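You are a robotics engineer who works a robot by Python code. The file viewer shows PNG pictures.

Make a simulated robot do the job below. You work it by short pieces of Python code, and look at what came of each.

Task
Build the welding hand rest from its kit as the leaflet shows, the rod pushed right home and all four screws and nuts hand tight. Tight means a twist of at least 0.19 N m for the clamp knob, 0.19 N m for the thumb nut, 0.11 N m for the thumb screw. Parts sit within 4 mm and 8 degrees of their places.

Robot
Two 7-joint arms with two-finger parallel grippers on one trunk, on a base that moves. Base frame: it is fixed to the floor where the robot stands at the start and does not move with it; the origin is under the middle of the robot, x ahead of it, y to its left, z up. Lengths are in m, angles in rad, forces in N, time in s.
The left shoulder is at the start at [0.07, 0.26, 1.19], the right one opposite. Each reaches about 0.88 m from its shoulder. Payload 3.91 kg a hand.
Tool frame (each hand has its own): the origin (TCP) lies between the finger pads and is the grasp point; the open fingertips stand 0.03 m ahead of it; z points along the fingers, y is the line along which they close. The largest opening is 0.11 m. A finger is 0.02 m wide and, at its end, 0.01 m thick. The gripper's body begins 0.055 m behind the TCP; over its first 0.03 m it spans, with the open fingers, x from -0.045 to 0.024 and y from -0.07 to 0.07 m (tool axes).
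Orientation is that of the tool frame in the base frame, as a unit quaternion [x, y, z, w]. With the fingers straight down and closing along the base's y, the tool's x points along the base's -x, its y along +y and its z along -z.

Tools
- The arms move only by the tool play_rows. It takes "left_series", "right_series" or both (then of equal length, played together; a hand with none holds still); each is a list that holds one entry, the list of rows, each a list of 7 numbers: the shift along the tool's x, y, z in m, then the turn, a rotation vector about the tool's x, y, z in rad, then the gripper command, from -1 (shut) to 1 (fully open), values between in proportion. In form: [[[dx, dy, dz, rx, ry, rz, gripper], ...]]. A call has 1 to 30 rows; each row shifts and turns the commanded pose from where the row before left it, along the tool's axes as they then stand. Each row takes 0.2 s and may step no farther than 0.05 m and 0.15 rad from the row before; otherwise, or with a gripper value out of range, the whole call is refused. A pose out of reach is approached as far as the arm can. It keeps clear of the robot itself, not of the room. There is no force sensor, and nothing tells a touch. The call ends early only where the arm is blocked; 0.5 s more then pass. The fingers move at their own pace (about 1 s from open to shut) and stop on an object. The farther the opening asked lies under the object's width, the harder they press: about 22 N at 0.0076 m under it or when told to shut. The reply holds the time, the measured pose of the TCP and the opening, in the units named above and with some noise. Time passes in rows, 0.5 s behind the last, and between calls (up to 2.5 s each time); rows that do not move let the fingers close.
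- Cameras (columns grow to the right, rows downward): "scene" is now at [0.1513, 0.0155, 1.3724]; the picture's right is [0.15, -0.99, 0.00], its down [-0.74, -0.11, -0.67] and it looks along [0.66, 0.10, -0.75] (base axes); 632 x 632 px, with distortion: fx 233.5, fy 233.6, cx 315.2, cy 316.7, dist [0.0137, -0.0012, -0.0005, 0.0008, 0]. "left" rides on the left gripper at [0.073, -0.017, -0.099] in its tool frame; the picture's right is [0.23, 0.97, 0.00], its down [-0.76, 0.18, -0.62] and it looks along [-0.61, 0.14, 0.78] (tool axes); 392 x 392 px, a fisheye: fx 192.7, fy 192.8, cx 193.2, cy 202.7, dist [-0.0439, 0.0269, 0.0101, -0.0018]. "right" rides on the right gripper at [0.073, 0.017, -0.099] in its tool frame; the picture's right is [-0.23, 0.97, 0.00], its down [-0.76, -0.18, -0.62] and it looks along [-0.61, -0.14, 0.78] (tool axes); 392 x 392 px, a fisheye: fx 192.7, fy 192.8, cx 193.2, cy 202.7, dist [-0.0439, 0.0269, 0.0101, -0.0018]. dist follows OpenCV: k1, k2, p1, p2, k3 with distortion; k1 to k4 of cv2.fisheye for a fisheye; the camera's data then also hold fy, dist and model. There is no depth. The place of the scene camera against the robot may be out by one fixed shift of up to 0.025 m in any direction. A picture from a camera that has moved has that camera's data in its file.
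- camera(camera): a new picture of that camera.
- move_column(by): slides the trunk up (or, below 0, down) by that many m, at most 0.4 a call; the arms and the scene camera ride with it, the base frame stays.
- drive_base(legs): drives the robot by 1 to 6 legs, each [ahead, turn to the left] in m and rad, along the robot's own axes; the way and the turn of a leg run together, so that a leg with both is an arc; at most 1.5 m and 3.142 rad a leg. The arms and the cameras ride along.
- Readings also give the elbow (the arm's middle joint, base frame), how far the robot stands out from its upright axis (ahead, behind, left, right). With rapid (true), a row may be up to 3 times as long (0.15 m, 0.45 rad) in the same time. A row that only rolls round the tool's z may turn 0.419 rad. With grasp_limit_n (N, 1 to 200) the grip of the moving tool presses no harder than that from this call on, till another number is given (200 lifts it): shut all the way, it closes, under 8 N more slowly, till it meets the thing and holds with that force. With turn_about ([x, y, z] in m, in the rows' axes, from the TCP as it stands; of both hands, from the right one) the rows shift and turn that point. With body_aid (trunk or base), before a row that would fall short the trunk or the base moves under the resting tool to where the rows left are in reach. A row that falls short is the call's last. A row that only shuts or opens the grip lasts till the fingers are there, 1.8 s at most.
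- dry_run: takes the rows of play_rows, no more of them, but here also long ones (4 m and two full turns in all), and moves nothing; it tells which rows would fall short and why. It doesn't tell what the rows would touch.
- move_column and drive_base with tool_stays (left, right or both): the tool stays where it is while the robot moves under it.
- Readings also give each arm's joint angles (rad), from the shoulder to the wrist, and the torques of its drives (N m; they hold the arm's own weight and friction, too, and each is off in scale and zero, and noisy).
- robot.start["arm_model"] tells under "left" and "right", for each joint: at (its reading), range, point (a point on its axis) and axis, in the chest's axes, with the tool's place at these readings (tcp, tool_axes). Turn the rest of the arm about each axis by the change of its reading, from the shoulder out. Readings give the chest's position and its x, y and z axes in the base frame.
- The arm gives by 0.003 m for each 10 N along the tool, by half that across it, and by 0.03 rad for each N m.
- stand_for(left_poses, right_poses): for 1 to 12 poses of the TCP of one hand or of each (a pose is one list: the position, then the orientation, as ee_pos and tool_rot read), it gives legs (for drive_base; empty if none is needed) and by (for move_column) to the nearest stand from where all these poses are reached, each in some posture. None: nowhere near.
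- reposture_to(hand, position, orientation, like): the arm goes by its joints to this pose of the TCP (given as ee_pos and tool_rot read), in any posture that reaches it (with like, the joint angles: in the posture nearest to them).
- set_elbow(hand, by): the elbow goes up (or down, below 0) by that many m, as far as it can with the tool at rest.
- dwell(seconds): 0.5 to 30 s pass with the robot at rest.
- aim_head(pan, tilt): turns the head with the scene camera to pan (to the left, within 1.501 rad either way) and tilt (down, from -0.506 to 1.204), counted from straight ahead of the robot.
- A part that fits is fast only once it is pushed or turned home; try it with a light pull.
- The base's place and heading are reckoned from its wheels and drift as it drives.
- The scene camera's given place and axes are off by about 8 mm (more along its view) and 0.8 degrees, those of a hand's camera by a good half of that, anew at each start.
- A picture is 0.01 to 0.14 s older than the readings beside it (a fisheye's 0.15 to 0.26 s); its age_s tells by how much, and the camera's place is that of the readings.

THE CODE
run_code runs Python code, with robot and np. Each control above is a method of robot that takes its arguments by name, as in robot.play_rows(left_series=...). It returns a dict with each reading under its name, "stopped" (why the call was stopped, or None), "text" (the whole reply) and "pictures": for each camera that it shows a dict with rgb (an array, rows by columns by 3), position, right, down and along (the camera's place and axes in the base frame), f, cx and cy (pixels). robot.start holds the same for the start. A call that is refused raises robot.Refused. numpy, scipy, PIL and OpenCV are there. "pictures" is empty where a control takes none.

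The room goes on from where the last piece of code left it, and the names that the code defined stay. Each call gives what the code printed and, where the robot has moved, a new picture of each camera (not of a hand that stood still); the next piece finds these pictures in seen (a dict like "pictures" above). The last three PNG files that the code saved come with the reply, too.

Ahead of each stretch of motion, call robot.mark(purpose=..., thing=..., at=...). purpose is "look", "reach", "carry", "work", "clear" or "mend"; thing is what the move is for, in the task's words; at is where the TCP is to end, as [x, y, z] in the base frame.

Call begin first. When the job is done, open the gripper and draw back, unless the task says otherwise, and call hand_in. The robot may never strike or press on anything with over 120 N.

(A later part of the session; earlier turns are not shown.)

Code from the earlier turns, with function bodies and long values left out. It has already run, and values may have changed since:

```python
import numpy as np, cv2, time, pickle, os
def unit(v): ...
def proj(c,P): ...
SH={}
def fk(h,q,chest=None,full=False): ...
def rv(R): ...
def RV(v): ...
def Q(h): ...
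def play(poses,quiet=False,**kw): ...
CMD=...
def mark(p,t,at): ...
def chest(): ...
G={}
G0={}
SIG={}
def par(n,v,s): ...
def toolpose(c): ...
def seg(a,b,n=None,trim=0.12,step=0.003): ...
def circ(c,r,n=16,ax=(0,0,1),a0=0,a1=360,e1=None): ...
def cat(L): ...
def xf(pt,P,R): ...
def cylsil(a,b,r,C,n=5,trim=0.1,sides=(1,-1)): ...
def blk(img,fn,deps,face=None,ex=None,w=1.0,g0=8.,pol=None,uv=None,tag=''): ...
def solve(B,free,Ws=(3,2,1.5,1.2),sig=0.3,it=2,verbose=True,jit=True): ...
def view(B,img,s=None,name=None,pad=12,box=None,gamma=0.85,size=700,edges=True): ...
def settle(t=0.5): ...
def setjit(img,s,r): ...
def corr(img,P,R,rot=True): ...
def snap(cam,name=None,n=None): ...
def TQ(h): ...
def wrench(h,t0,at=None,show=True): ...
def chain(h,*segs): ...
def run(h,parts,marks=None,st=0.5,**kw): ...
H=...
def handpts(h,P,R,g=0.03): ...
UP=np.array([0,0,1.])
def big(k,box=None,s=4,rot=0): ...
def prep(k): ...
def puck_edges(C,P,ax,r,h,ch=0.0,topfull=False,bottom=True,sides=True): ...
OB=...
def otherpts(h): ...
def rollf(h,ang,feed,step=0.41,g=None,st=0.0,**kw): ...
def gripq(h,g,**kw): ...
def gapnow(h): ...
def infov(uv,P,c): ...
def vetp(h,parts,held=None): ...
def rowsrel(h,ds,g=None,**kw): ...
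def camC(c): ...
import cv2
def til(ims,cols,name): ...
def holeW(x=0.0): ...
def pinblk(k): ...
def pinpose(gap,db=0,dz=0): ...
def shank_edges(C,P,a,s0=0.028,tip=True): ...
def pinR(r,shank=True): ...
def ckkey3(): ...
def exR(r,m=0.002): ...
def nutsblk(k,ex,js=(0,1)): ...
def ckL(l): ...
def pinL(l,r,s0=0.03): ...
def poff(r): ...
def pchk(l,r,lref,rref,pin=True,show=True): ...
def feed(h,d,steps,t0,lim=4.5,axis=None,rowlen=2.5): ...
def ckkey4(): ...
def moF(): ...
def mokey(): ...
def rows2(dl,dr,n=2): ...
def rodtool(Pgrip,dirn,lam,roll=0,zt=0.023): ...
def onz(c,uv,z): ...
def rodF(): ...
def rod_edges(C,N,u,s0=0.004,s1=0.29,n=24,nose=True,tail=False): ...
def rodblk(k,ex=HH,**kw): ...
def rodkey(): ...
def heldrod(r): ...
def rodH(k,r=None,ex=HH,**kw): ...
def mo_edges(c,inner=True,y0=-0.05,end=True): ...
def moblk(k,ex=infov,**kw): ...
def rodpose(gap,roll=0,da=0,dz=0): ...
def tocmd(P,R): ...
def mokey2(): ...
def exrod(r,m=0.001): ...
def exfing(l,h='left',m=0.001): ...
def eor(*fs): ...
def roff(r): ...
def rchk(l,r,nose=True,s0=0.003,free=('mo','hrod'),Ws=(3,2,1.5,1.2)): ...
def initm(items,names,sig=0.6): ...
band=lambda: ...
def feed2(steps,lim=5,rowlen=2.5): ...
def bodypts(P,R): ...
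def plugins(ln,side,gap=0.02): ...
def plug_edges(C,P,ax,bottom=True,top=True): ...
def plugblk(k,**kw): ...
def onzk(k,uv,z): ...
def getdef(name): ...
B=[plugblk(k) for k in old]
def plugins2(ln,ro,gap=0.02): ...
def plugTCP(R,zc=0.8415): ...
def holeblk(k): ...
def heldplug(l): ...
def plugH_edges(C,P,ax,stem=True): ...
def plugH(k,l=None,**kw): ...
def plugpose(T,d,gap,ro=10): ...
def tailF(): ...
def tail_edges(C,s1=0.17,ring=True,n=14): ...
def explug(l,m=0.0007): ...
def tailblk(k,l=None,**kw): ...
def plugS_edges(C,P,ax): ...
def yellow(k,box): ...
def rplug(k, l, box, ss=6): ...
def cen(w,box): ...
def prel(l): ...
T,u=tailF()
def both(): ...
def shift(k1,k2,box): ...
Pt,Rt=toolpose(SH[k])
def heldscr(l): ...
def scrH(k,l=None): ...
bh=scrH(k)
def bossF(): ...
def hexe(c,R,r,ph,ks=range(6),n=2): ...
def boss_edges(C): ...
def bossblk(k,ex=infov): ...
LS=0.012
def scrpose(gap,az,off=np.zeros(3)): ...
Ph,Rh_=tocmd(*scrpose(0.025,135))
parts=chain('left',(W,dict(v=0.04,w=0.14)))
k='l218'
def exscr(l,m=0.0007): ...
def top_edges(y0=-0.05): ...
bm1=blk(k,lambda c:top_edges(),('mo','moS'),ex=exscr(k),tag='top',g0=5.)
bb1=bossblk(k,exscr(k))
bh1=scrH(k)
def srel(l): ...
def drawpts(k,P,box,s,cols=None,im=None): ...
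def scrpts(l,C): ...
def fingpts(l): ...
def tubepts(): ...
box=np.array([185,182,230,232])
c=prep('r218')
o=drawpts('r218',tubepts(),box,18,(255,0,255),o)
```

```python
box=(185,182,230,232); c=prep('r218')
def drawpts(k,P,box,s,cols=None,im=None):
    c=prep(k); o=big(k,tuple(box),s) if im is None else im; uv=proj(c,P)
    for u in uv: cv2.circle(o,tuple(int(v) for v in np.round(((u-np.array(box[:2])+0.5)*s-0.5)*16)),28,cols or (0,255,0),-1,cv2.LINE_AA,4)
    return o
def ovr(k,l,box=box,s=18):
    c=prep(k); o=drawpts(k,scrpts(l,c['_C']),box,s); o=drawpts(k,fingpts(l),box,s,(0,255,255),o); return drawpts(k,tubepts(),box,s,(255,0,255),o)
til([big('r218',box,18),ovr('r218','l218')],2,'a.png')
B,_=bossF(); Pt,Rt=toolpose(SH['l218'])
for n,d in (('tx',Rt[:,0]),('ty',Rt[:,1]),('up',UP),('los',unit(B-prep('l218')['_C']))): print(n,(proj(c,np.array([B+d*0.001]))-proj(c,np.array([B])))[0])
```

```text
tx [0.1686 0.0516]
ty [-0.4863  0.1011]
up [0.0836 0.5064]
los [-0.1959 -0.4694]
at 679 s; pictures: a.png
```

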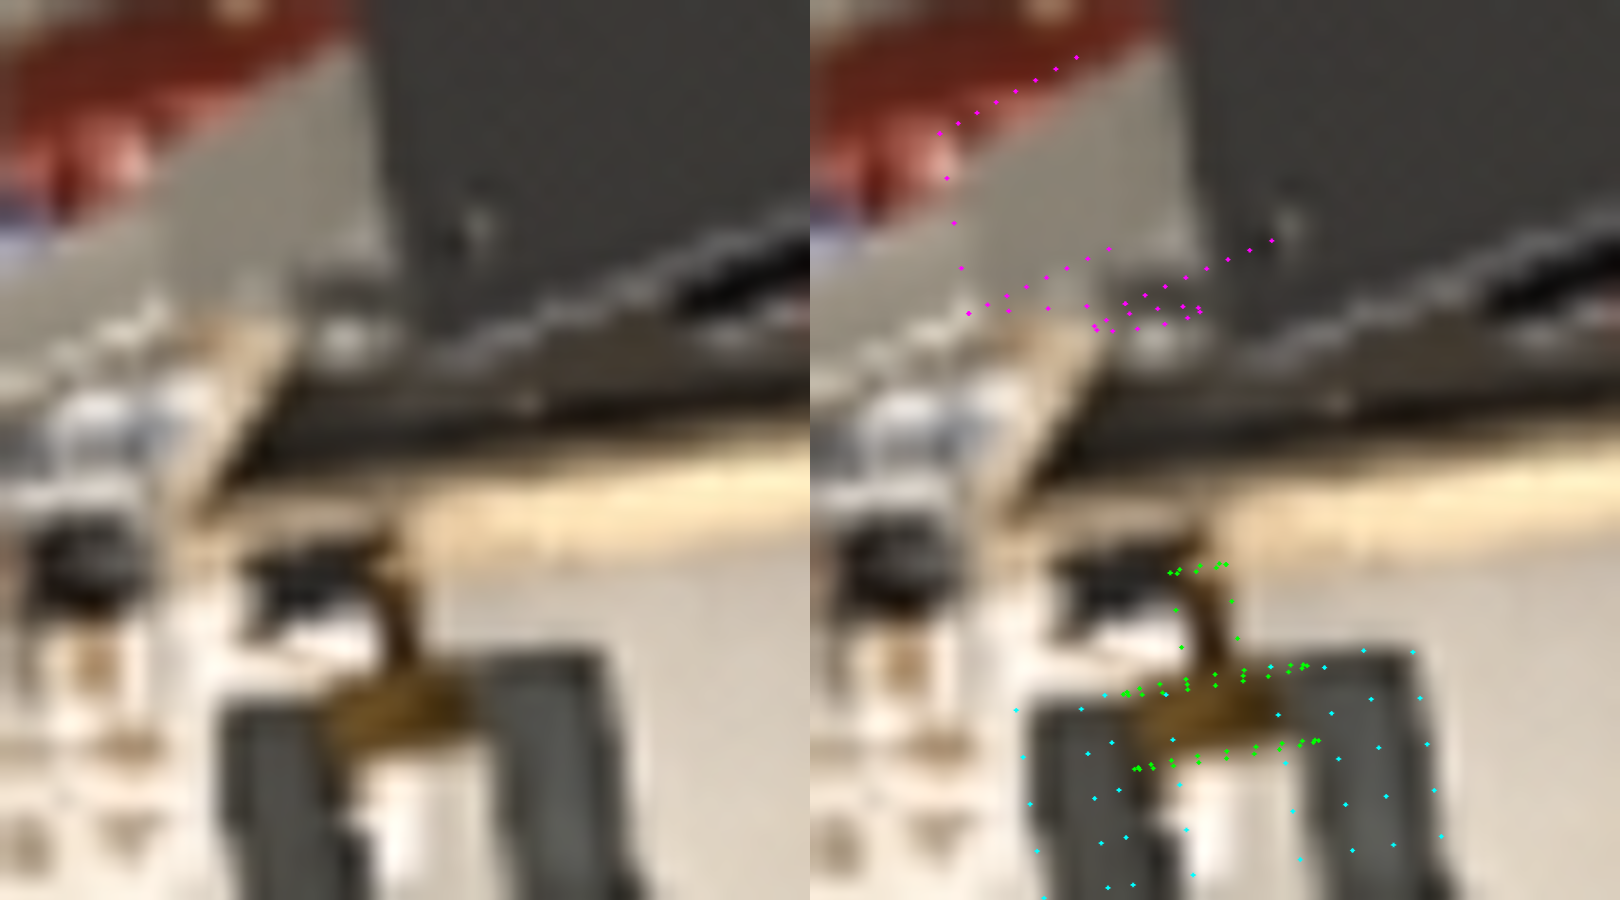

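```python
los=unit(bossF()[0]-prep('l218')['_C']); G['mo'][:3]-=los*0.0026; G0['mo']=G['mo'].copy(); SIG['mo']=np.array([0.002,0.002,0.0007,0.004,0.005,0.005])
d=np.abs(np.float32(SH['r218']['rgb'])-np.float32(SH['r213']['rgb'])); SH['tmp']={'rgb':d*2}
til([big('r213',box,12),big('tmp',box,12),ovr('r218','l218',s=12)],3,'a.png'); del SH['tmp']
srel('l218'); print(bossF()[0])
```

```text
l218 tip-boss (a,b,z) [-0.9  0.8 24.6] in tool [  1.3  -0.3 -24.6] axis [ 0.9 -0.1]
[0.5694 0.1372 1.0989]
at 679 s; pictures: a.png
```

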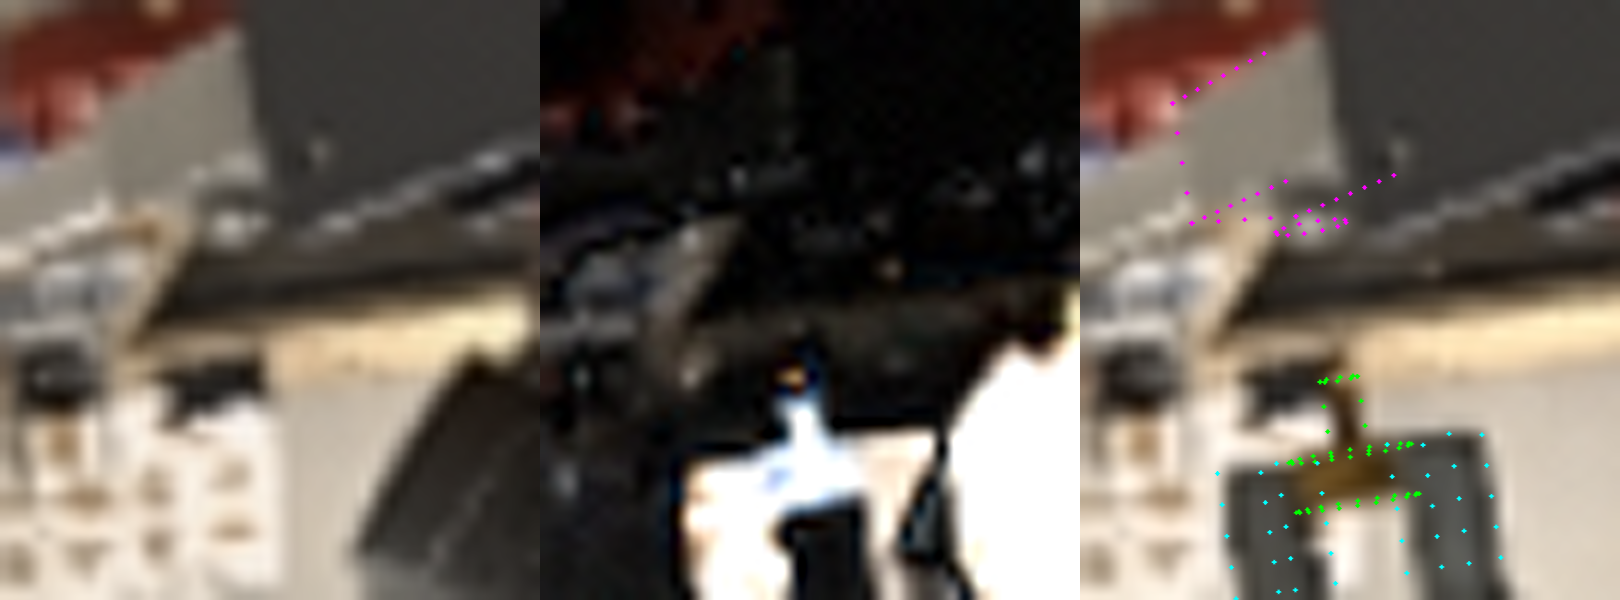

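```python
LS=0.015; G['mo'][4]=-0.013; G0['mo']=G['mo'].copy(); b0=bossF()[0]
solve([bm1,bb1],['mo'],Ws=(1.2,1.0),jit=False); srel('l218')
Pd,Rd=scrpose(0.004,135); Pc,Rc=corr('l218',Pd,Rd,rot=False)
print((Pc-CMD['left'][0])*1000,np.degrees(rv(Rc@CMD['left'][1].T)))
parts=chain('left',([(Pc,Rc,0.0)],dict(v=0.008,w=0.03)))
if vetp('left',parts):
    run('left',parts,{0:('carry','thumb screw',Pc)}); tl0=TQ('left')
    k='l219'; snap('left',k);snap('right','r219'); setjit(k,0.002,0.002); SIG['j_'+k][2]=0.001
    bm2=blk(k,lambda c:top_edges(),('mo','moS'),ex=exscr(k),tag='top',g0=5.); bb2=bossblk(k,exscr(k)); bh2=scrH(k)
    solve([bm2,bb2],[],Ws=(3,2,1.5,1.2,1.0)); print(np.round(G['j_'+k]*1000,2)); srel(k)
    setjit('r219',0.003,0.003); G['j_r219'][:]=0
    til([view([bm2,bb2,bh2],k,box=(155,140,230,210),size=800),ovr('r219','l219',box=(188,182,225,225),s=18)],2,'a.png')
```

```text
mo         [ 571.68  156.11 1082.28   -4.23  -18.24   -5.66] +- [0.26 0.18 0.58 3.92 4.21 3.74]
  l218 top 29/35 0.44 | boss 22/24 0.53
l218 tip-boss (a,b,z) [-1.1  1.  22. ] in tool [  1.5  -0.2 -21.9] axis [ 0.8 -0.1]
[  0.7291  -1.5508 -17.9053] [ 0.048  -0.483   0.3228]
4 rows dry ok | end [ 1.78 -0.26 -1.88  1.52 -1.19  0.21  2.17] min margin 0.14 clr [0.03 0.02 0.02 0.02]
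left P [0.5715 0.1391 1.1462] err mm [-1.7  0.2  0.3] (read [-1.1 -1.  -0.8] ) rot err deg [0.09 0.23 0.14] gap 0.0183 
   q [ 1.78 -0.26 -1.88  1.52 -1.2   0.21  2.17] tq [23.77  2.95 10.4  -1.88  0.03  0.08 -0.04]
  l219 top 24/35 0.55 | boss 10/24 0.47
[ 0.04  0.54 -0.04 -0.01 -0.06  0.04]
l219 tip-boss (a,b,z) [-0.1 -0.7  2.3] in tool [-0.3 -0.6 -2.3] axis [ 0.5 -0.6]
at 681 s; pictures: scene, left, a.png
```

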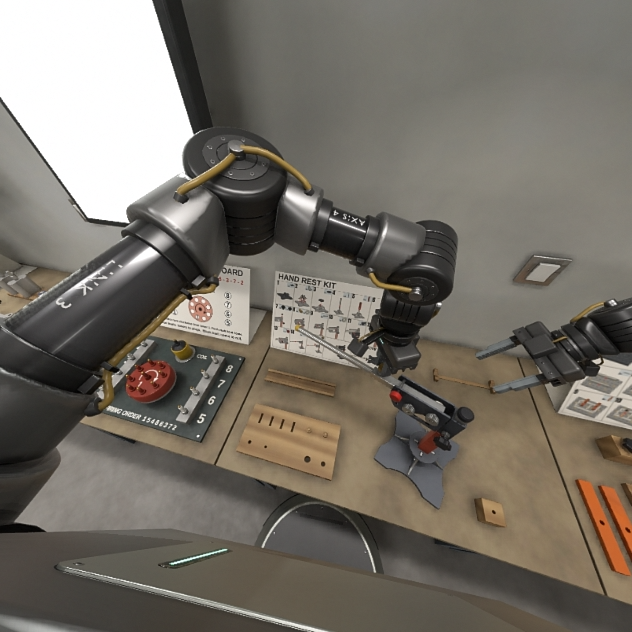

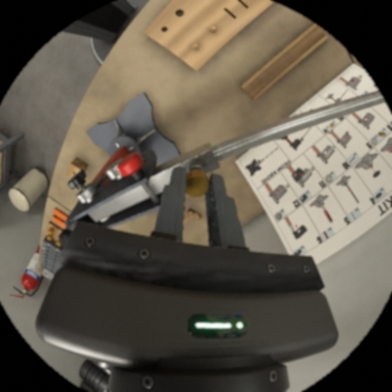

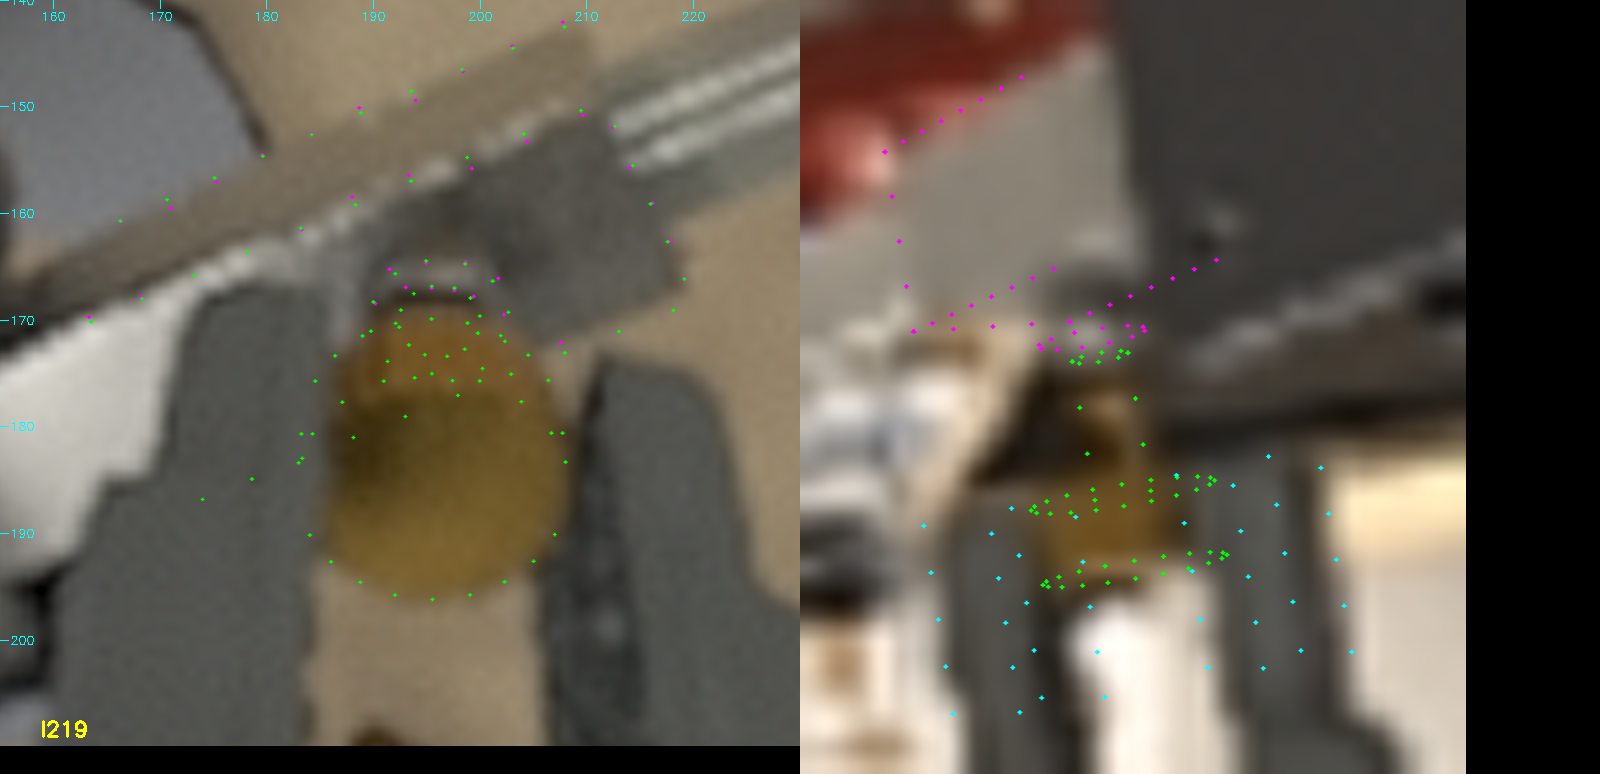

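```python
Rp=moF()[1]; CL0=CMD['left'][0].copy(); PL0=fk('left',Q('left'),chest())[0]
def fl():
    w=wrench('left',tl0,show=False); wl=w[:3]@Rp
    print('  F',np.round(wl,1),'tq7 %.2f'%TQ('left')[6],'cmd',np.round((CMD['left'][0]-CL0)@Rp*1000,1),'fk',np.round((fk('left',Q('left'),chest())[0]-PL0)@Rp*1000,1)); return wl
mark('work','thumb screw',CL0-Rp[:,2]*0.011)
for d in ((0,0.6,-2.0),(0,0,-2.0),(0,0,-1.5),(0,0,-1.5),(0,0,-1.5),(0,0,-1.5)):
    rowsrel('left',[d]); wl=fl()
    if wl[2]<-4.0 or np.hypot(wl[0],wl[1])>4: break
def lookfit(k,rk=None,Ws=(3,2,1.5,1.2,1.0),held=True):
    snap('left',k); setjit(k,0.002,0.002); SIG['j_'+k][2]=0.001
    ex=exscr(k) if held else eor(exfing(k),infov)
    bm_=blk(k,lambda c:top_edges(),('mo','moS'),ex=ex,tag='top',g0=5.); Bq=[bm_]
    solve(Bq,[],Ws=Ws); print(np.round(G['j_'+k]*1000,2)); srel(k); ims=[view(Bq+[scrH(k)],k,box=(155,140,230,215),size=760)]
    if rk:
        snap('right',rk); setjit(rk,0.003,0.003); G['j_'+rk][:]=0; ims.append(ovr(rk,k,box=(188,182,225,225),s=18))
    til(ims,2,'a.png')
lookfit('l220','r220')
```

```text
F [ 0.1 -0.  -1.5] tq7 -0.05 cmd [ 0.   0.6 -2. ] fk [ 0.3  0.2 -1.4]
  F [-0.   0.1 -0.9] tq7 -0.01 cmd [ 0.   0.6 -4. ] fk [ 0.3 -0.6 -2.7]
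  F [ 0.2  0.  -1.8] tq7 0.01 cmd [-0.   0.6 -5.5] fk [ 0.2 -0.3 -5.9]
  F [ 0.8  1.7 -2.8] tq7 -0.05 cmd [-0.   0.6 -7. ] fk [ 0.1 -0.5 -7.3]
  F [ 0.1  1.2 -4.9] tq7 0.03 cmd [-0.   0.6 -8.5] fk [ 0.4  0.3 -7.1]
  l220 top 21/35 0.56
[-0.06  0.98 -0.37  0.08 -0.43  0.06]
l220 tip-boss (a,b,z) [-0.6 -0.4 -3.8] in tool [ 0.2 -0.7  3.8] axis [ 0.6 -0.3]
at 683 s; pictures: scene, left, a.png
```

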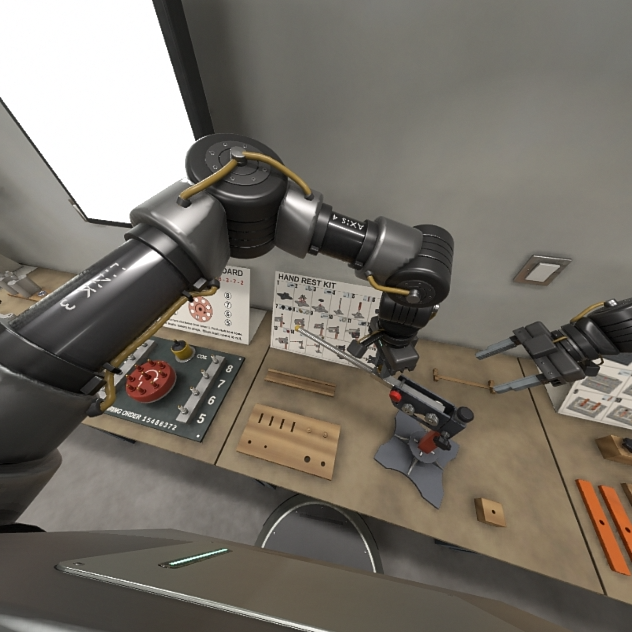

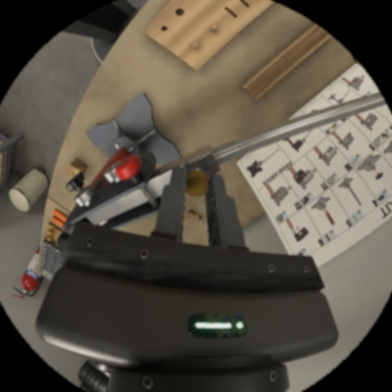

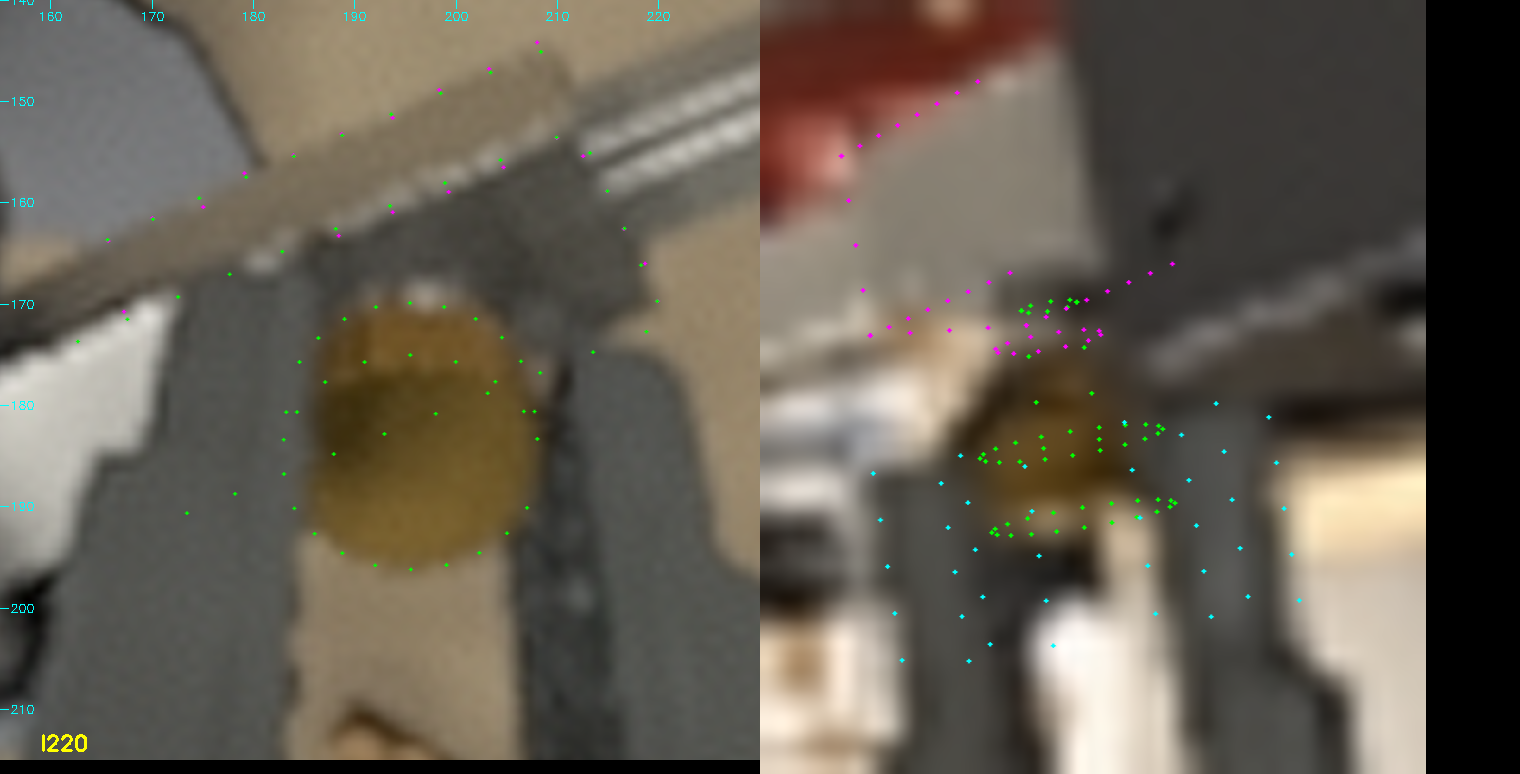

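```python
Pw,Rw=toolpose(SH['l220']); res={}
for a in np.linspace(-0.5,5.3,30):
    R=Rw@RV([0,0,a]); P=Pw+R[:,2]*0.006; g=0.030
    X=P+np.array([[x,s*(g/2+y),z] for s in (1,-1) for x in (-0.01,0.01) for y,z in ((0,0.03),(0.011,0.03),(0.019,0.008),(0.019,-0.02))])@R.T
    X=np.vstack([X,handpts('left',P,R,g)])
    for n in ('head','cheek','lpin','nut0','nut1','cap','tube','rod'): res[n]=min(res.get(n,9),OB[n](X).min())
    res['right']=min(res.get('right',9),np.linalg.norm(X[:,None]-otherpts('left')[None],axis=2).min())
print({n:round(v,4) for n,v in res.items()})
P0,R0,_=CMD['left']
print(robot.dry_run(left_series=[[[0,0,0.0005,0,0,-0.45,-1],[0,0,0.0005,0,0,2.6,-1],[0,0,0.0005,0,0,2.6,-1],[0,0,0.004,0,0,0,-1],[0,0,0,0,0,-2.6,-1],[0,0,0,0,0,-2.6,-1]]])['text'])
```

```text
{'head': np.float64(0.0106), 'cheek': np.float64(0.0096), 'lpin': np.float64(0.0122), 'nut0': np.float64(0.0912), 'nut1': np.float64(0.0553), 'cap': np.float64(0.0975), 'tube': np.float64(0.0051), 'rod': np.float64(0.0104), 'right': np.float64(0.1356)}
every row is in reach
at 683 s; pictures: scene
```

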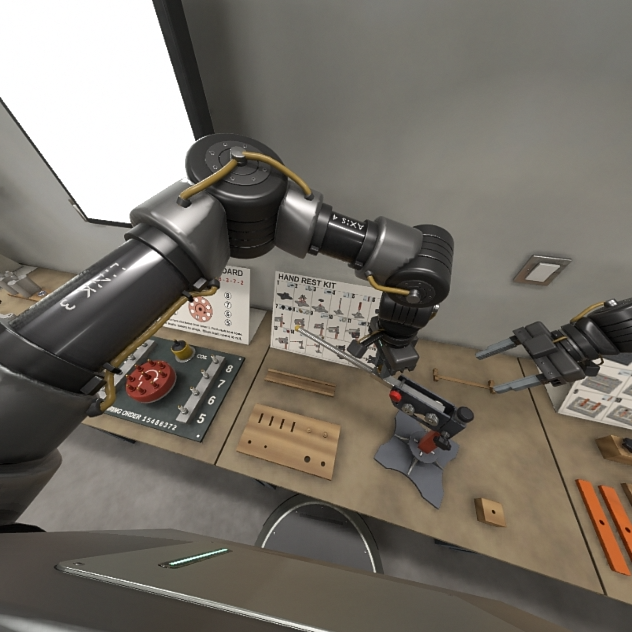

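```python
mark('work','thumb screw',CMD['left'][0]-Rp[:,2]*0.004)
P0,R0,_=CMD['left']; play({'left':[(P0+R0[:,2]*0.0005,R0@RV([0,0,-0.14]),0.0),(P0+R0[:,2]*0.0005,R0@RV([0,0,-0.28]),0.0),(P0+R0[:,2]*0.0005,R0@RV([0,0,-0.42]),0.0)]},quiet=True); fl()
ok=rollf('left',5.2,0.0010); fl(); print(Q('left'),gapnow('left')); settle(0.5); fl()
k='l221'; snap('left',k); snap('right','r221'); snap('scene','s221'); setjit(k,0.002,0.002)
til([big(k,(145,130,245,225),8),ovr('r221',k,box=(188,182,225,225),s=18) if setjit('r221',0.003,0.003) is None else 0],2,'a.png')
```

```text
F [-0.   0.3 -5.1] tq7 0.13 cmd [-0.   0.6 -9. ] fk [-0.3 -1.4 -8.7]
  F [ 0.9  2.1 -5.8] tq7 -0.01 cmd [ -0.    0.6 -10. ] fk [ 0.  -0.7 -8.5]
[ 1.92  -0.319 -2.121  1.567 -0.878  0.319 -2.489] [0.0179]
  F [ 0.8  1.9 -6.2] tq7 0.01 cmd [ -0.    0.6 -10. ] fk [-0.6 -0.7 -8.4]
at 688 s; pictures: scene, left, a.png
```

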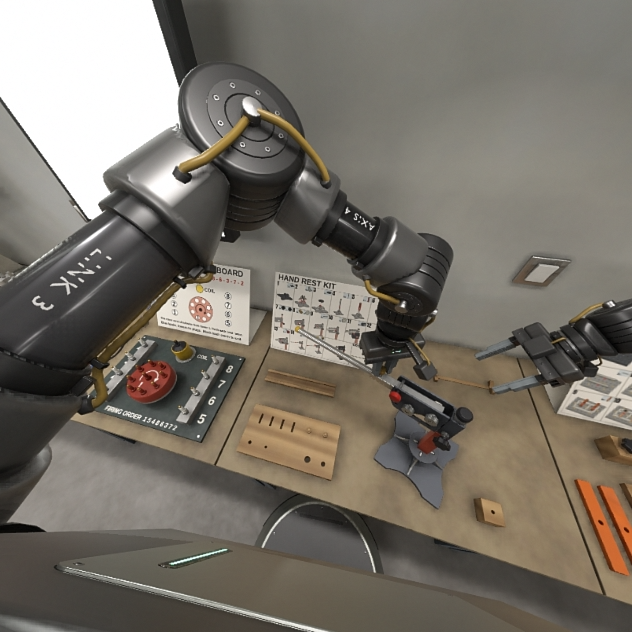

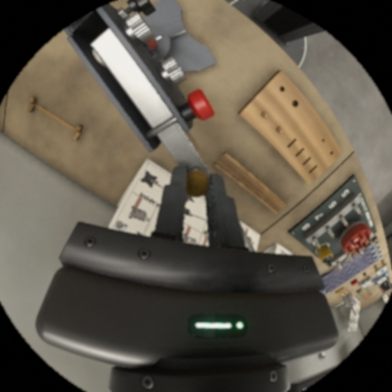

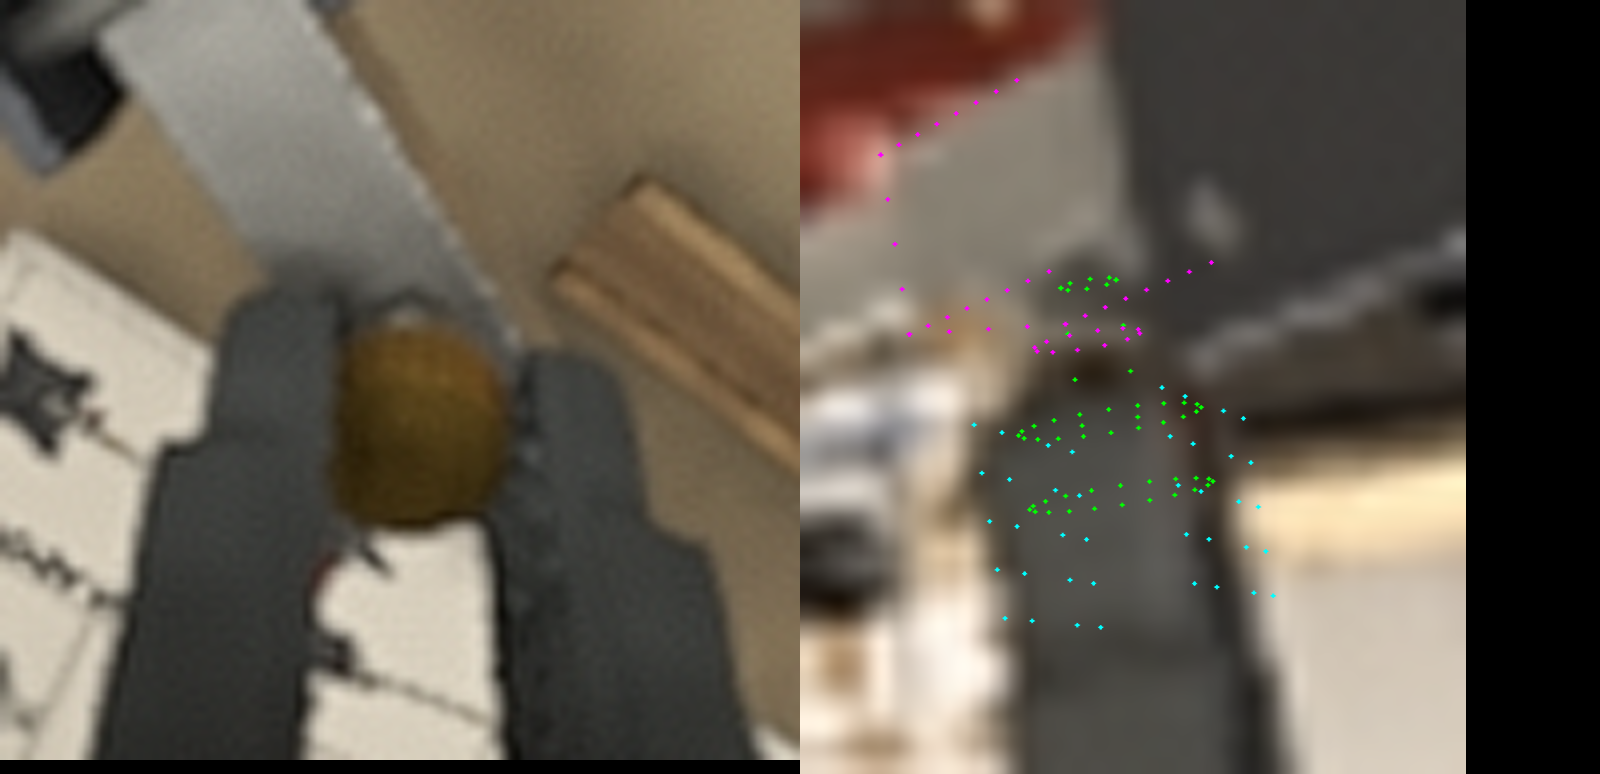

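```python
rowsrel('left',[(0,-0.5,1.7),(0,-0.8,3.3)]); fl(); settle(0.5); snap('left','l222'); snap('right','r222'); snap('scene','s222')
rowsrel('left',[(0,0,1.3),(0,0,2.6)]); fl(); settle(0.5); fl(); snap('left','l223'); snap('right','r223'); snap('scene','s223')
for a,b_ in (('221','222'),('222','223')):
    print(a,b_,'pin in left',shift('l'+a,'l'+b_,(140,85,215,150)),'stand base in left',shift('l'+a,'l'+b_,(165,20,215,70)),'plug in scene',shift('s'+a,'s'+b_,(293,322,304,333)),'head in right',shift('r'+a,'r'+b_,(205,150,240,195)))
til([big(k,(170,145,225,205),10) for k in ('l221','l222','l223')],3,'a.png')
```

```text
F [1.6 1.3 1. ] tq7 -0.04 cmd [-0.  -0.2 -6.7] fk [ 0.1 -1.7 -8.2]
  F [1.8 0.8 3.9] tq7 -0.05 cmd [-0.  -0.2 -4.1] fk [ 1.5 -1.5 -7.7]
  F [1.2 1.  2.9] tq7 -0.04 cmd [-0.  -0.2 -4.1] fk [ 1.1 -1.6 -7.2]
221 222 pin in left [ 0.33 -0.15  1.  ] stand base in left [ 0.2  -0.11  0.98] plug in scene [ 0.1  -0.49  0.87] head in right [ 0.04 -0.06  0.98]
222 223 pin in left [ 0.55 -0.15  0.99] stand base in left [0.68 0.52 0.98] plug in scene [-0.01 -1.28  0.81] head in right [0.14 0.15 0.96]
at 690 s; pictures: scene, left, a.png
```

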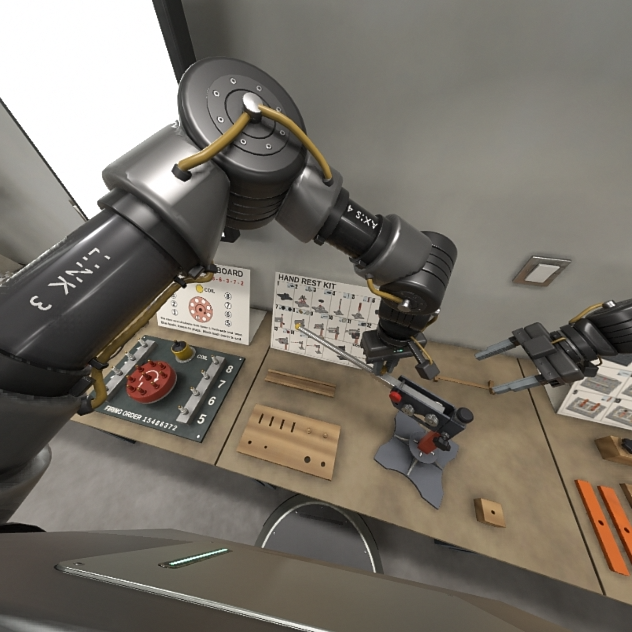

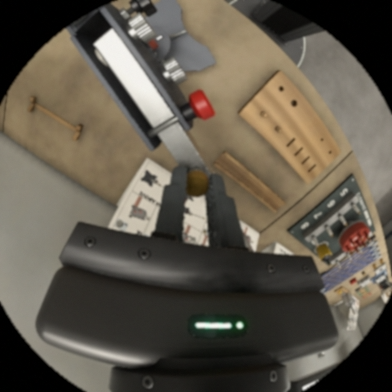

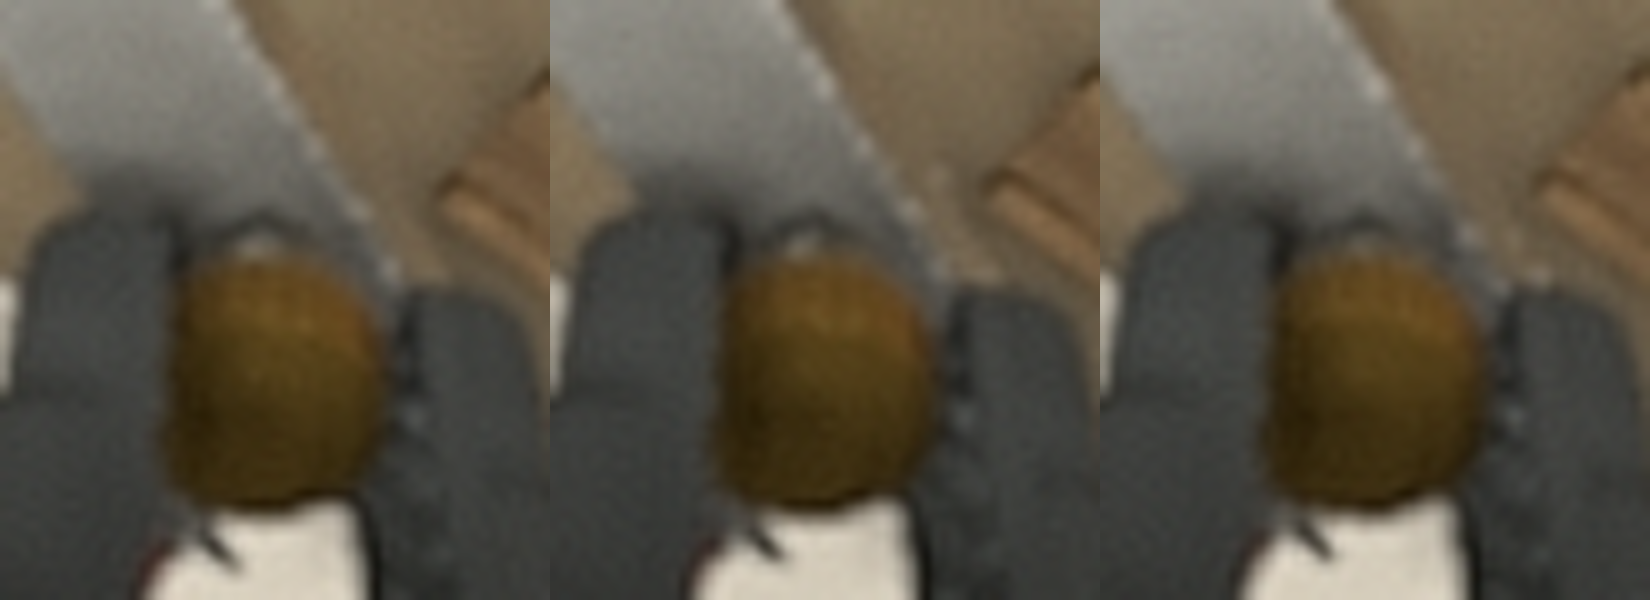

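```python
rowsrel('left',[(0,0,-1.8),(0,0,-3.6)]); fl()
gripq('left',0.029); fl()
rollf('left',-5.05,0.0012); fl(); print(Q('left'))
settle(0.5)
k='l224'; snap('left',k); setjit(k,0.002,0.002); SIG['j_'+k][2]=0.001
bm_=blk(k,lambda c:top_edges(),('mo','moS'),ex=exscr(k,0.002),tag='top',g0=5.); solve([bm_],[],Ws=(3,2,1.5,1.2,1.0)); print(np.round(G['j_'+k]*1000,2)); srel(k)
par('sh',np.array([0.018,0.,0.]),np.array([0.003,0.0005,0.0005]))
def scrF():
    B,R=bossF(); return B+R@np.array([G['sh'][1],G['sh'][2],G['sh'][0]]),R[:,2]
def scrW(k): return blk(k,lambda c:puck_edges(c['_C'],*scrF(),G['tscrS'][0],G['tscrS'][1],0.0,topfull=True),['sh','mo'],ex=eor(exfing(k,m=0.0003),infov),tag='scrW',g0=4.0)
bs_=scrW(k); solve([bs_],['sh'],Ws=(2,1.5,1.2,1.0),jit=False)
Pt,Rt=toolpose(SH[k]); print('head top in tool',np.round(Rt.T@(scrF()[0]-Pt)*1000,1))
til([view([bm_,bs_],k,box=(155,135,235,215),size=800)],1,'a.png')
```

```text
F [ 1.5  0.1 -5.1] tq7 -0.03 cmd [-0.  -0.2 -7.7] fk [-0.3 -1.8 -8.7]
  F [ 1.1  0.8 -4.1] tq7 0.01 cmd [-0.  -0.2 -7.7] fk [-0.3 -2.8 -7.4]
  F [-0.4 -0.5 -1.5] tq7 -0.05 cmd [-0.  -0.2 -8.9] fk [ 1.2 -1.1 -9.9]
[ 1.709 -0.248 -1.829  1.492 -1.257  0.145  2.403]
  l224 top 21/35 0.57
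[-0.86  1.43 -0.75 -0.04 -0.09  0.61]
l224 tip-boss (a,b,z) [ 0.1 -0.  -7.3] in tool [-0.1  0.   7.3] axis [ 0.3 -0.2]
sh         [17.07  0.15 -0.12] +- [0.51 0.32 0.1 ]
  l224 scrW 27/29 0.41
head top in tool [-0.5 -0.1 20.7]
at 696 s; pictures: scene, left, a.png
```

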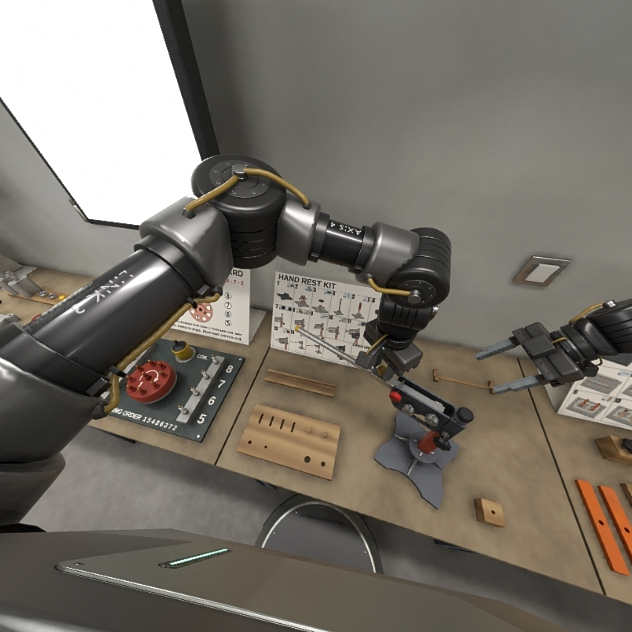

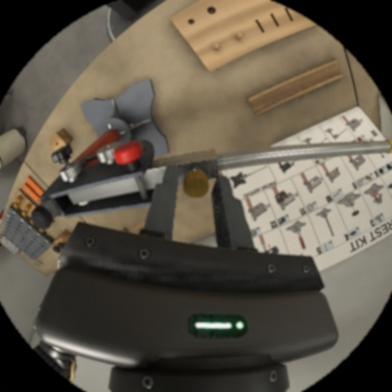

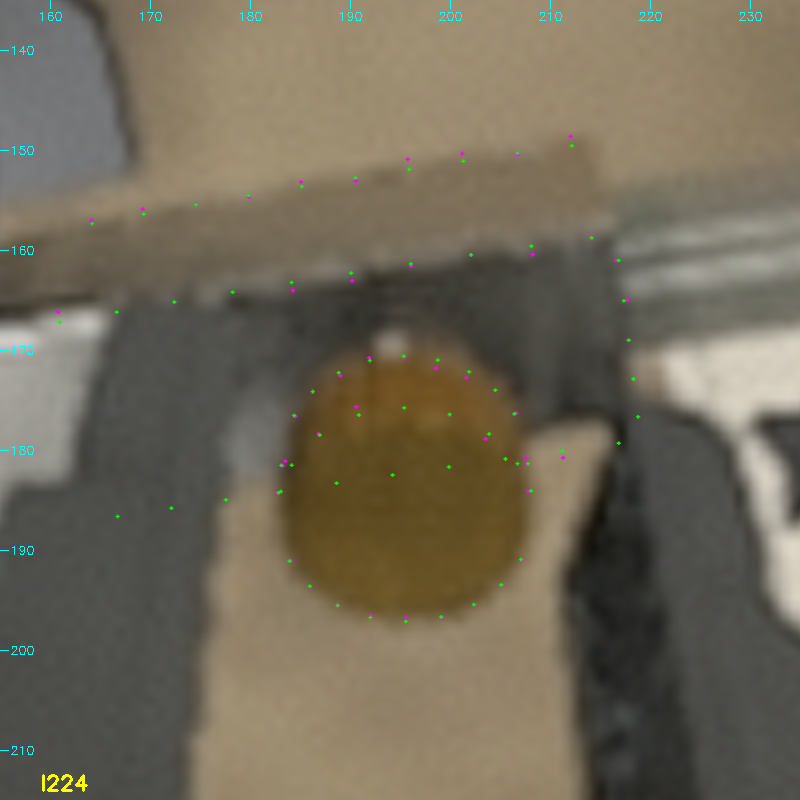

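```python
gripq('left',0.0); print(gapnow('left')); fl()
rollf('left',5.05,0.0010); w=fl(); t=TQ('left')[6]; print(Q('left'),gapnow('left'))
if t>-0.1:
    gripq('left',0.029); rollf('left',-5.05,0.0); settle(0.5); fl()
    k='l225'; snap('left',k); setjit(k,0.002,0.002); SIG['j_'+k][2]=0.001
    print('224->225 head',shift('l224',k,(184,176,208,200)),'tube',shift('l224',k,(180,143,222,166)))
    til([big(kk,(160,135,235,210),10) for kk in ('l224',k)],2,'a.png')
```

```text
[0.0181]
  F [-0.2  0.1 -0.8] tq7 -0.03 cmd [-0.  -0.2 -8.9] fk [ 1.  -1.4 -9.5]
  F [ 0.  -0.7 -3. ] tq7 0.05 cmd [-0.  -0.2 -9.9] fk [ -0.3  -0.9 -11. ]
[ 1.888 -0.304 -2.072  1.557 -0.946  0.298 -2.513] [0.0181]
  F [-0.4 -0.4 -0.4] tq7 -0.05 cmd [-0.  -0.2 -9.9] fk [  0.3  -1.3 -12. ]
224->225 head [-0.44 -1.25  0.98] tube [-0.51 -0.52  0.98]
at 704 s; pictures: scene, a.png
```

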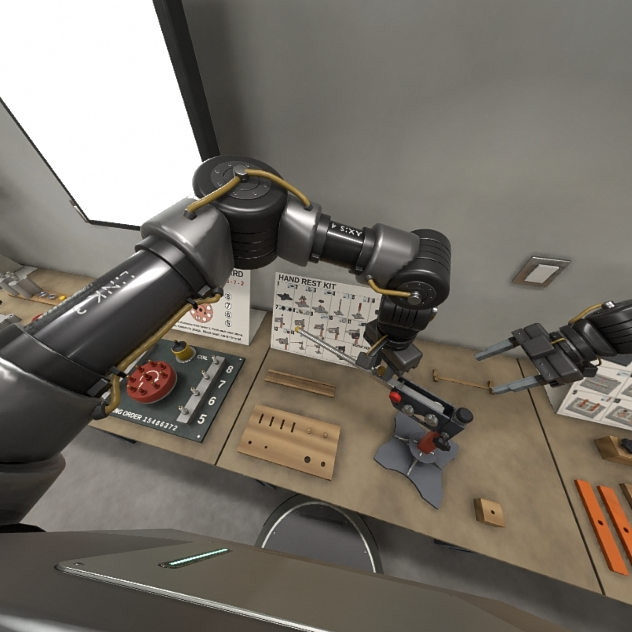

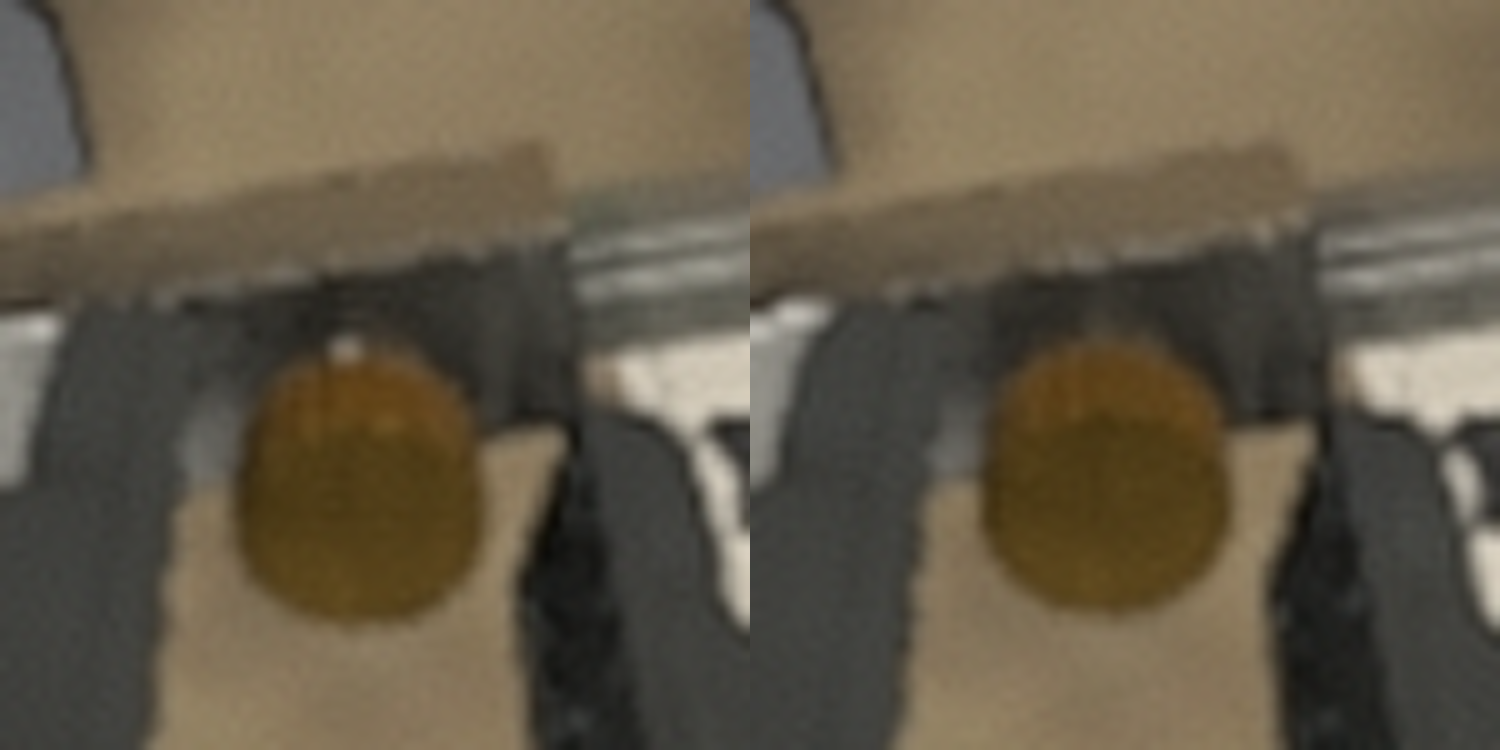

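```python
snap('scene','s225'); snap('right','r225')
def blob(k,box,kind):
    im=np.array(SH[k]['rgb'],float)[box[1]:box[3],box[0]:box[2]]
    y=(im[...,0]+im[...,1])/2-im[...,2]-28 if kind=='y' else im[...,0]-(im[...,1]+im[...,2])/2-35
    return cen(np.clip(y,0,None),box)
for k in ('s210','s212','s213','s217','s218','s219','s220','s225'):
    p=blob(k,(291,321,305,335),'y'); r_=blob(k,(388,387,404,405),'r')
    print(k,'plug',np.round(p,2),'pin',np.round(r_,2),'diff',np.round(p-r_,2),'bg',shift('s213',k,(300,370,336,398)))
c=prep('s213'); T=tailF()[0]; H=holeW()[0] if isinstance(holeW(),tuple) else holeW()
for nm,X in (('tail',T),('pin',np.array(H)[:3])):
    print(nm,[np.round((proj(c,np.array([X+d*0.001]))-proj(c,np.array([X])))[0],2) for d in (Rp[:,0],Rp[:,1],UP)])
til([big(k,(285,315,315,342),16) for k in ('s210','s213','s225')],3,'a.png')
```

```text
s210 plug [297.46 327.84] pin [397.02 395.82] diff [-99.56 -67.98] bg [0.74 0.12 0.87]
s212 plug [296.87 327.5 ] pin [395.84 395.57] diff [-98.97 -68.07] bg [0.79 0.09 0.87]
s213 plug [296.93 327.72] pin [395.26 395.49] diff [-98.34 -67.76] bg [0. 0. 1.]
s217 plug [296.95 327.15] pin [395.66 395.21] diff [-98.71 -68.06] bg [ 0.76 -0.09  0.98]
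s218 plug [296.76 326.91] pin [395.68 395.11] diff [-98.92 -68.2 ] bg [1.46 0.08 0.87]
Traceback (most recent call last):
  File "code466", line 8, in <module>
    p=blob(k,(291,321,305,335),'y'); r_=blob(k,(388,387,404,405),'r')
  File "code466", line 4, in blob
    im=np.array(SH[k]['rgb'],float)[box[1]:box[3],box[0]:box[2]]
                ~~^^^
KeyError: 's219'
at 704 s; pictures: none, as the robot has not moved
```

```python
def plugpin(k): return blob(k,(291,321,305,335),'y')-blob(k,(388,387,404,405),'r')
for k in ('s210','s211','s212','s213','s217','s218','s221','s222','s225'): print(k,np.round(plugpin(k),2))
A_=[]
for i in range(4): snap('scene','s225%s'%'abcd'[i]); A_.append(plugpin('s225%s'%'abcd'[i]))
print(np.round(A_,2),np.mean(A_,0))
c=prep('s213'); T=tailF()[0]
print([np.round((proj(c,np.array([T+d*0.001]))-proj(c,np.array([T])))[0],2) for d in (Rp[:,0],Rp[:,1],UP)])
til([big(k,(285,315,315,342),16) for k in ('s210','s213','s225')]+[big(k,(380,380,410,407),16) for k in ('s210','s213','s225')],3,'a.png')
```

```text
s210 [-99.56 -67.98]
s211 [-99.1  -67.74]
s212 [-98.97 -68.07]
s213 [-98.34 -67.76]
s217 [-98.71 -68.06]
s218 [-98.92 -68.2 ]
s221 [-98.15 -67.39]
s222 [-98.23 -68.12]
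s225 [-98.33 -67.55]
[[-98.32 -67.57]
 [-98.32 -67.55]
 [-98.33 -67.56]
 [-98.33 -67.56]] [-98.3254 -67.5591]
[array([ 0.23, -0.22]), array([-0.27, -0.16]), array([-0.02, -0.22])]
at 704 s; pictures: a.png
```

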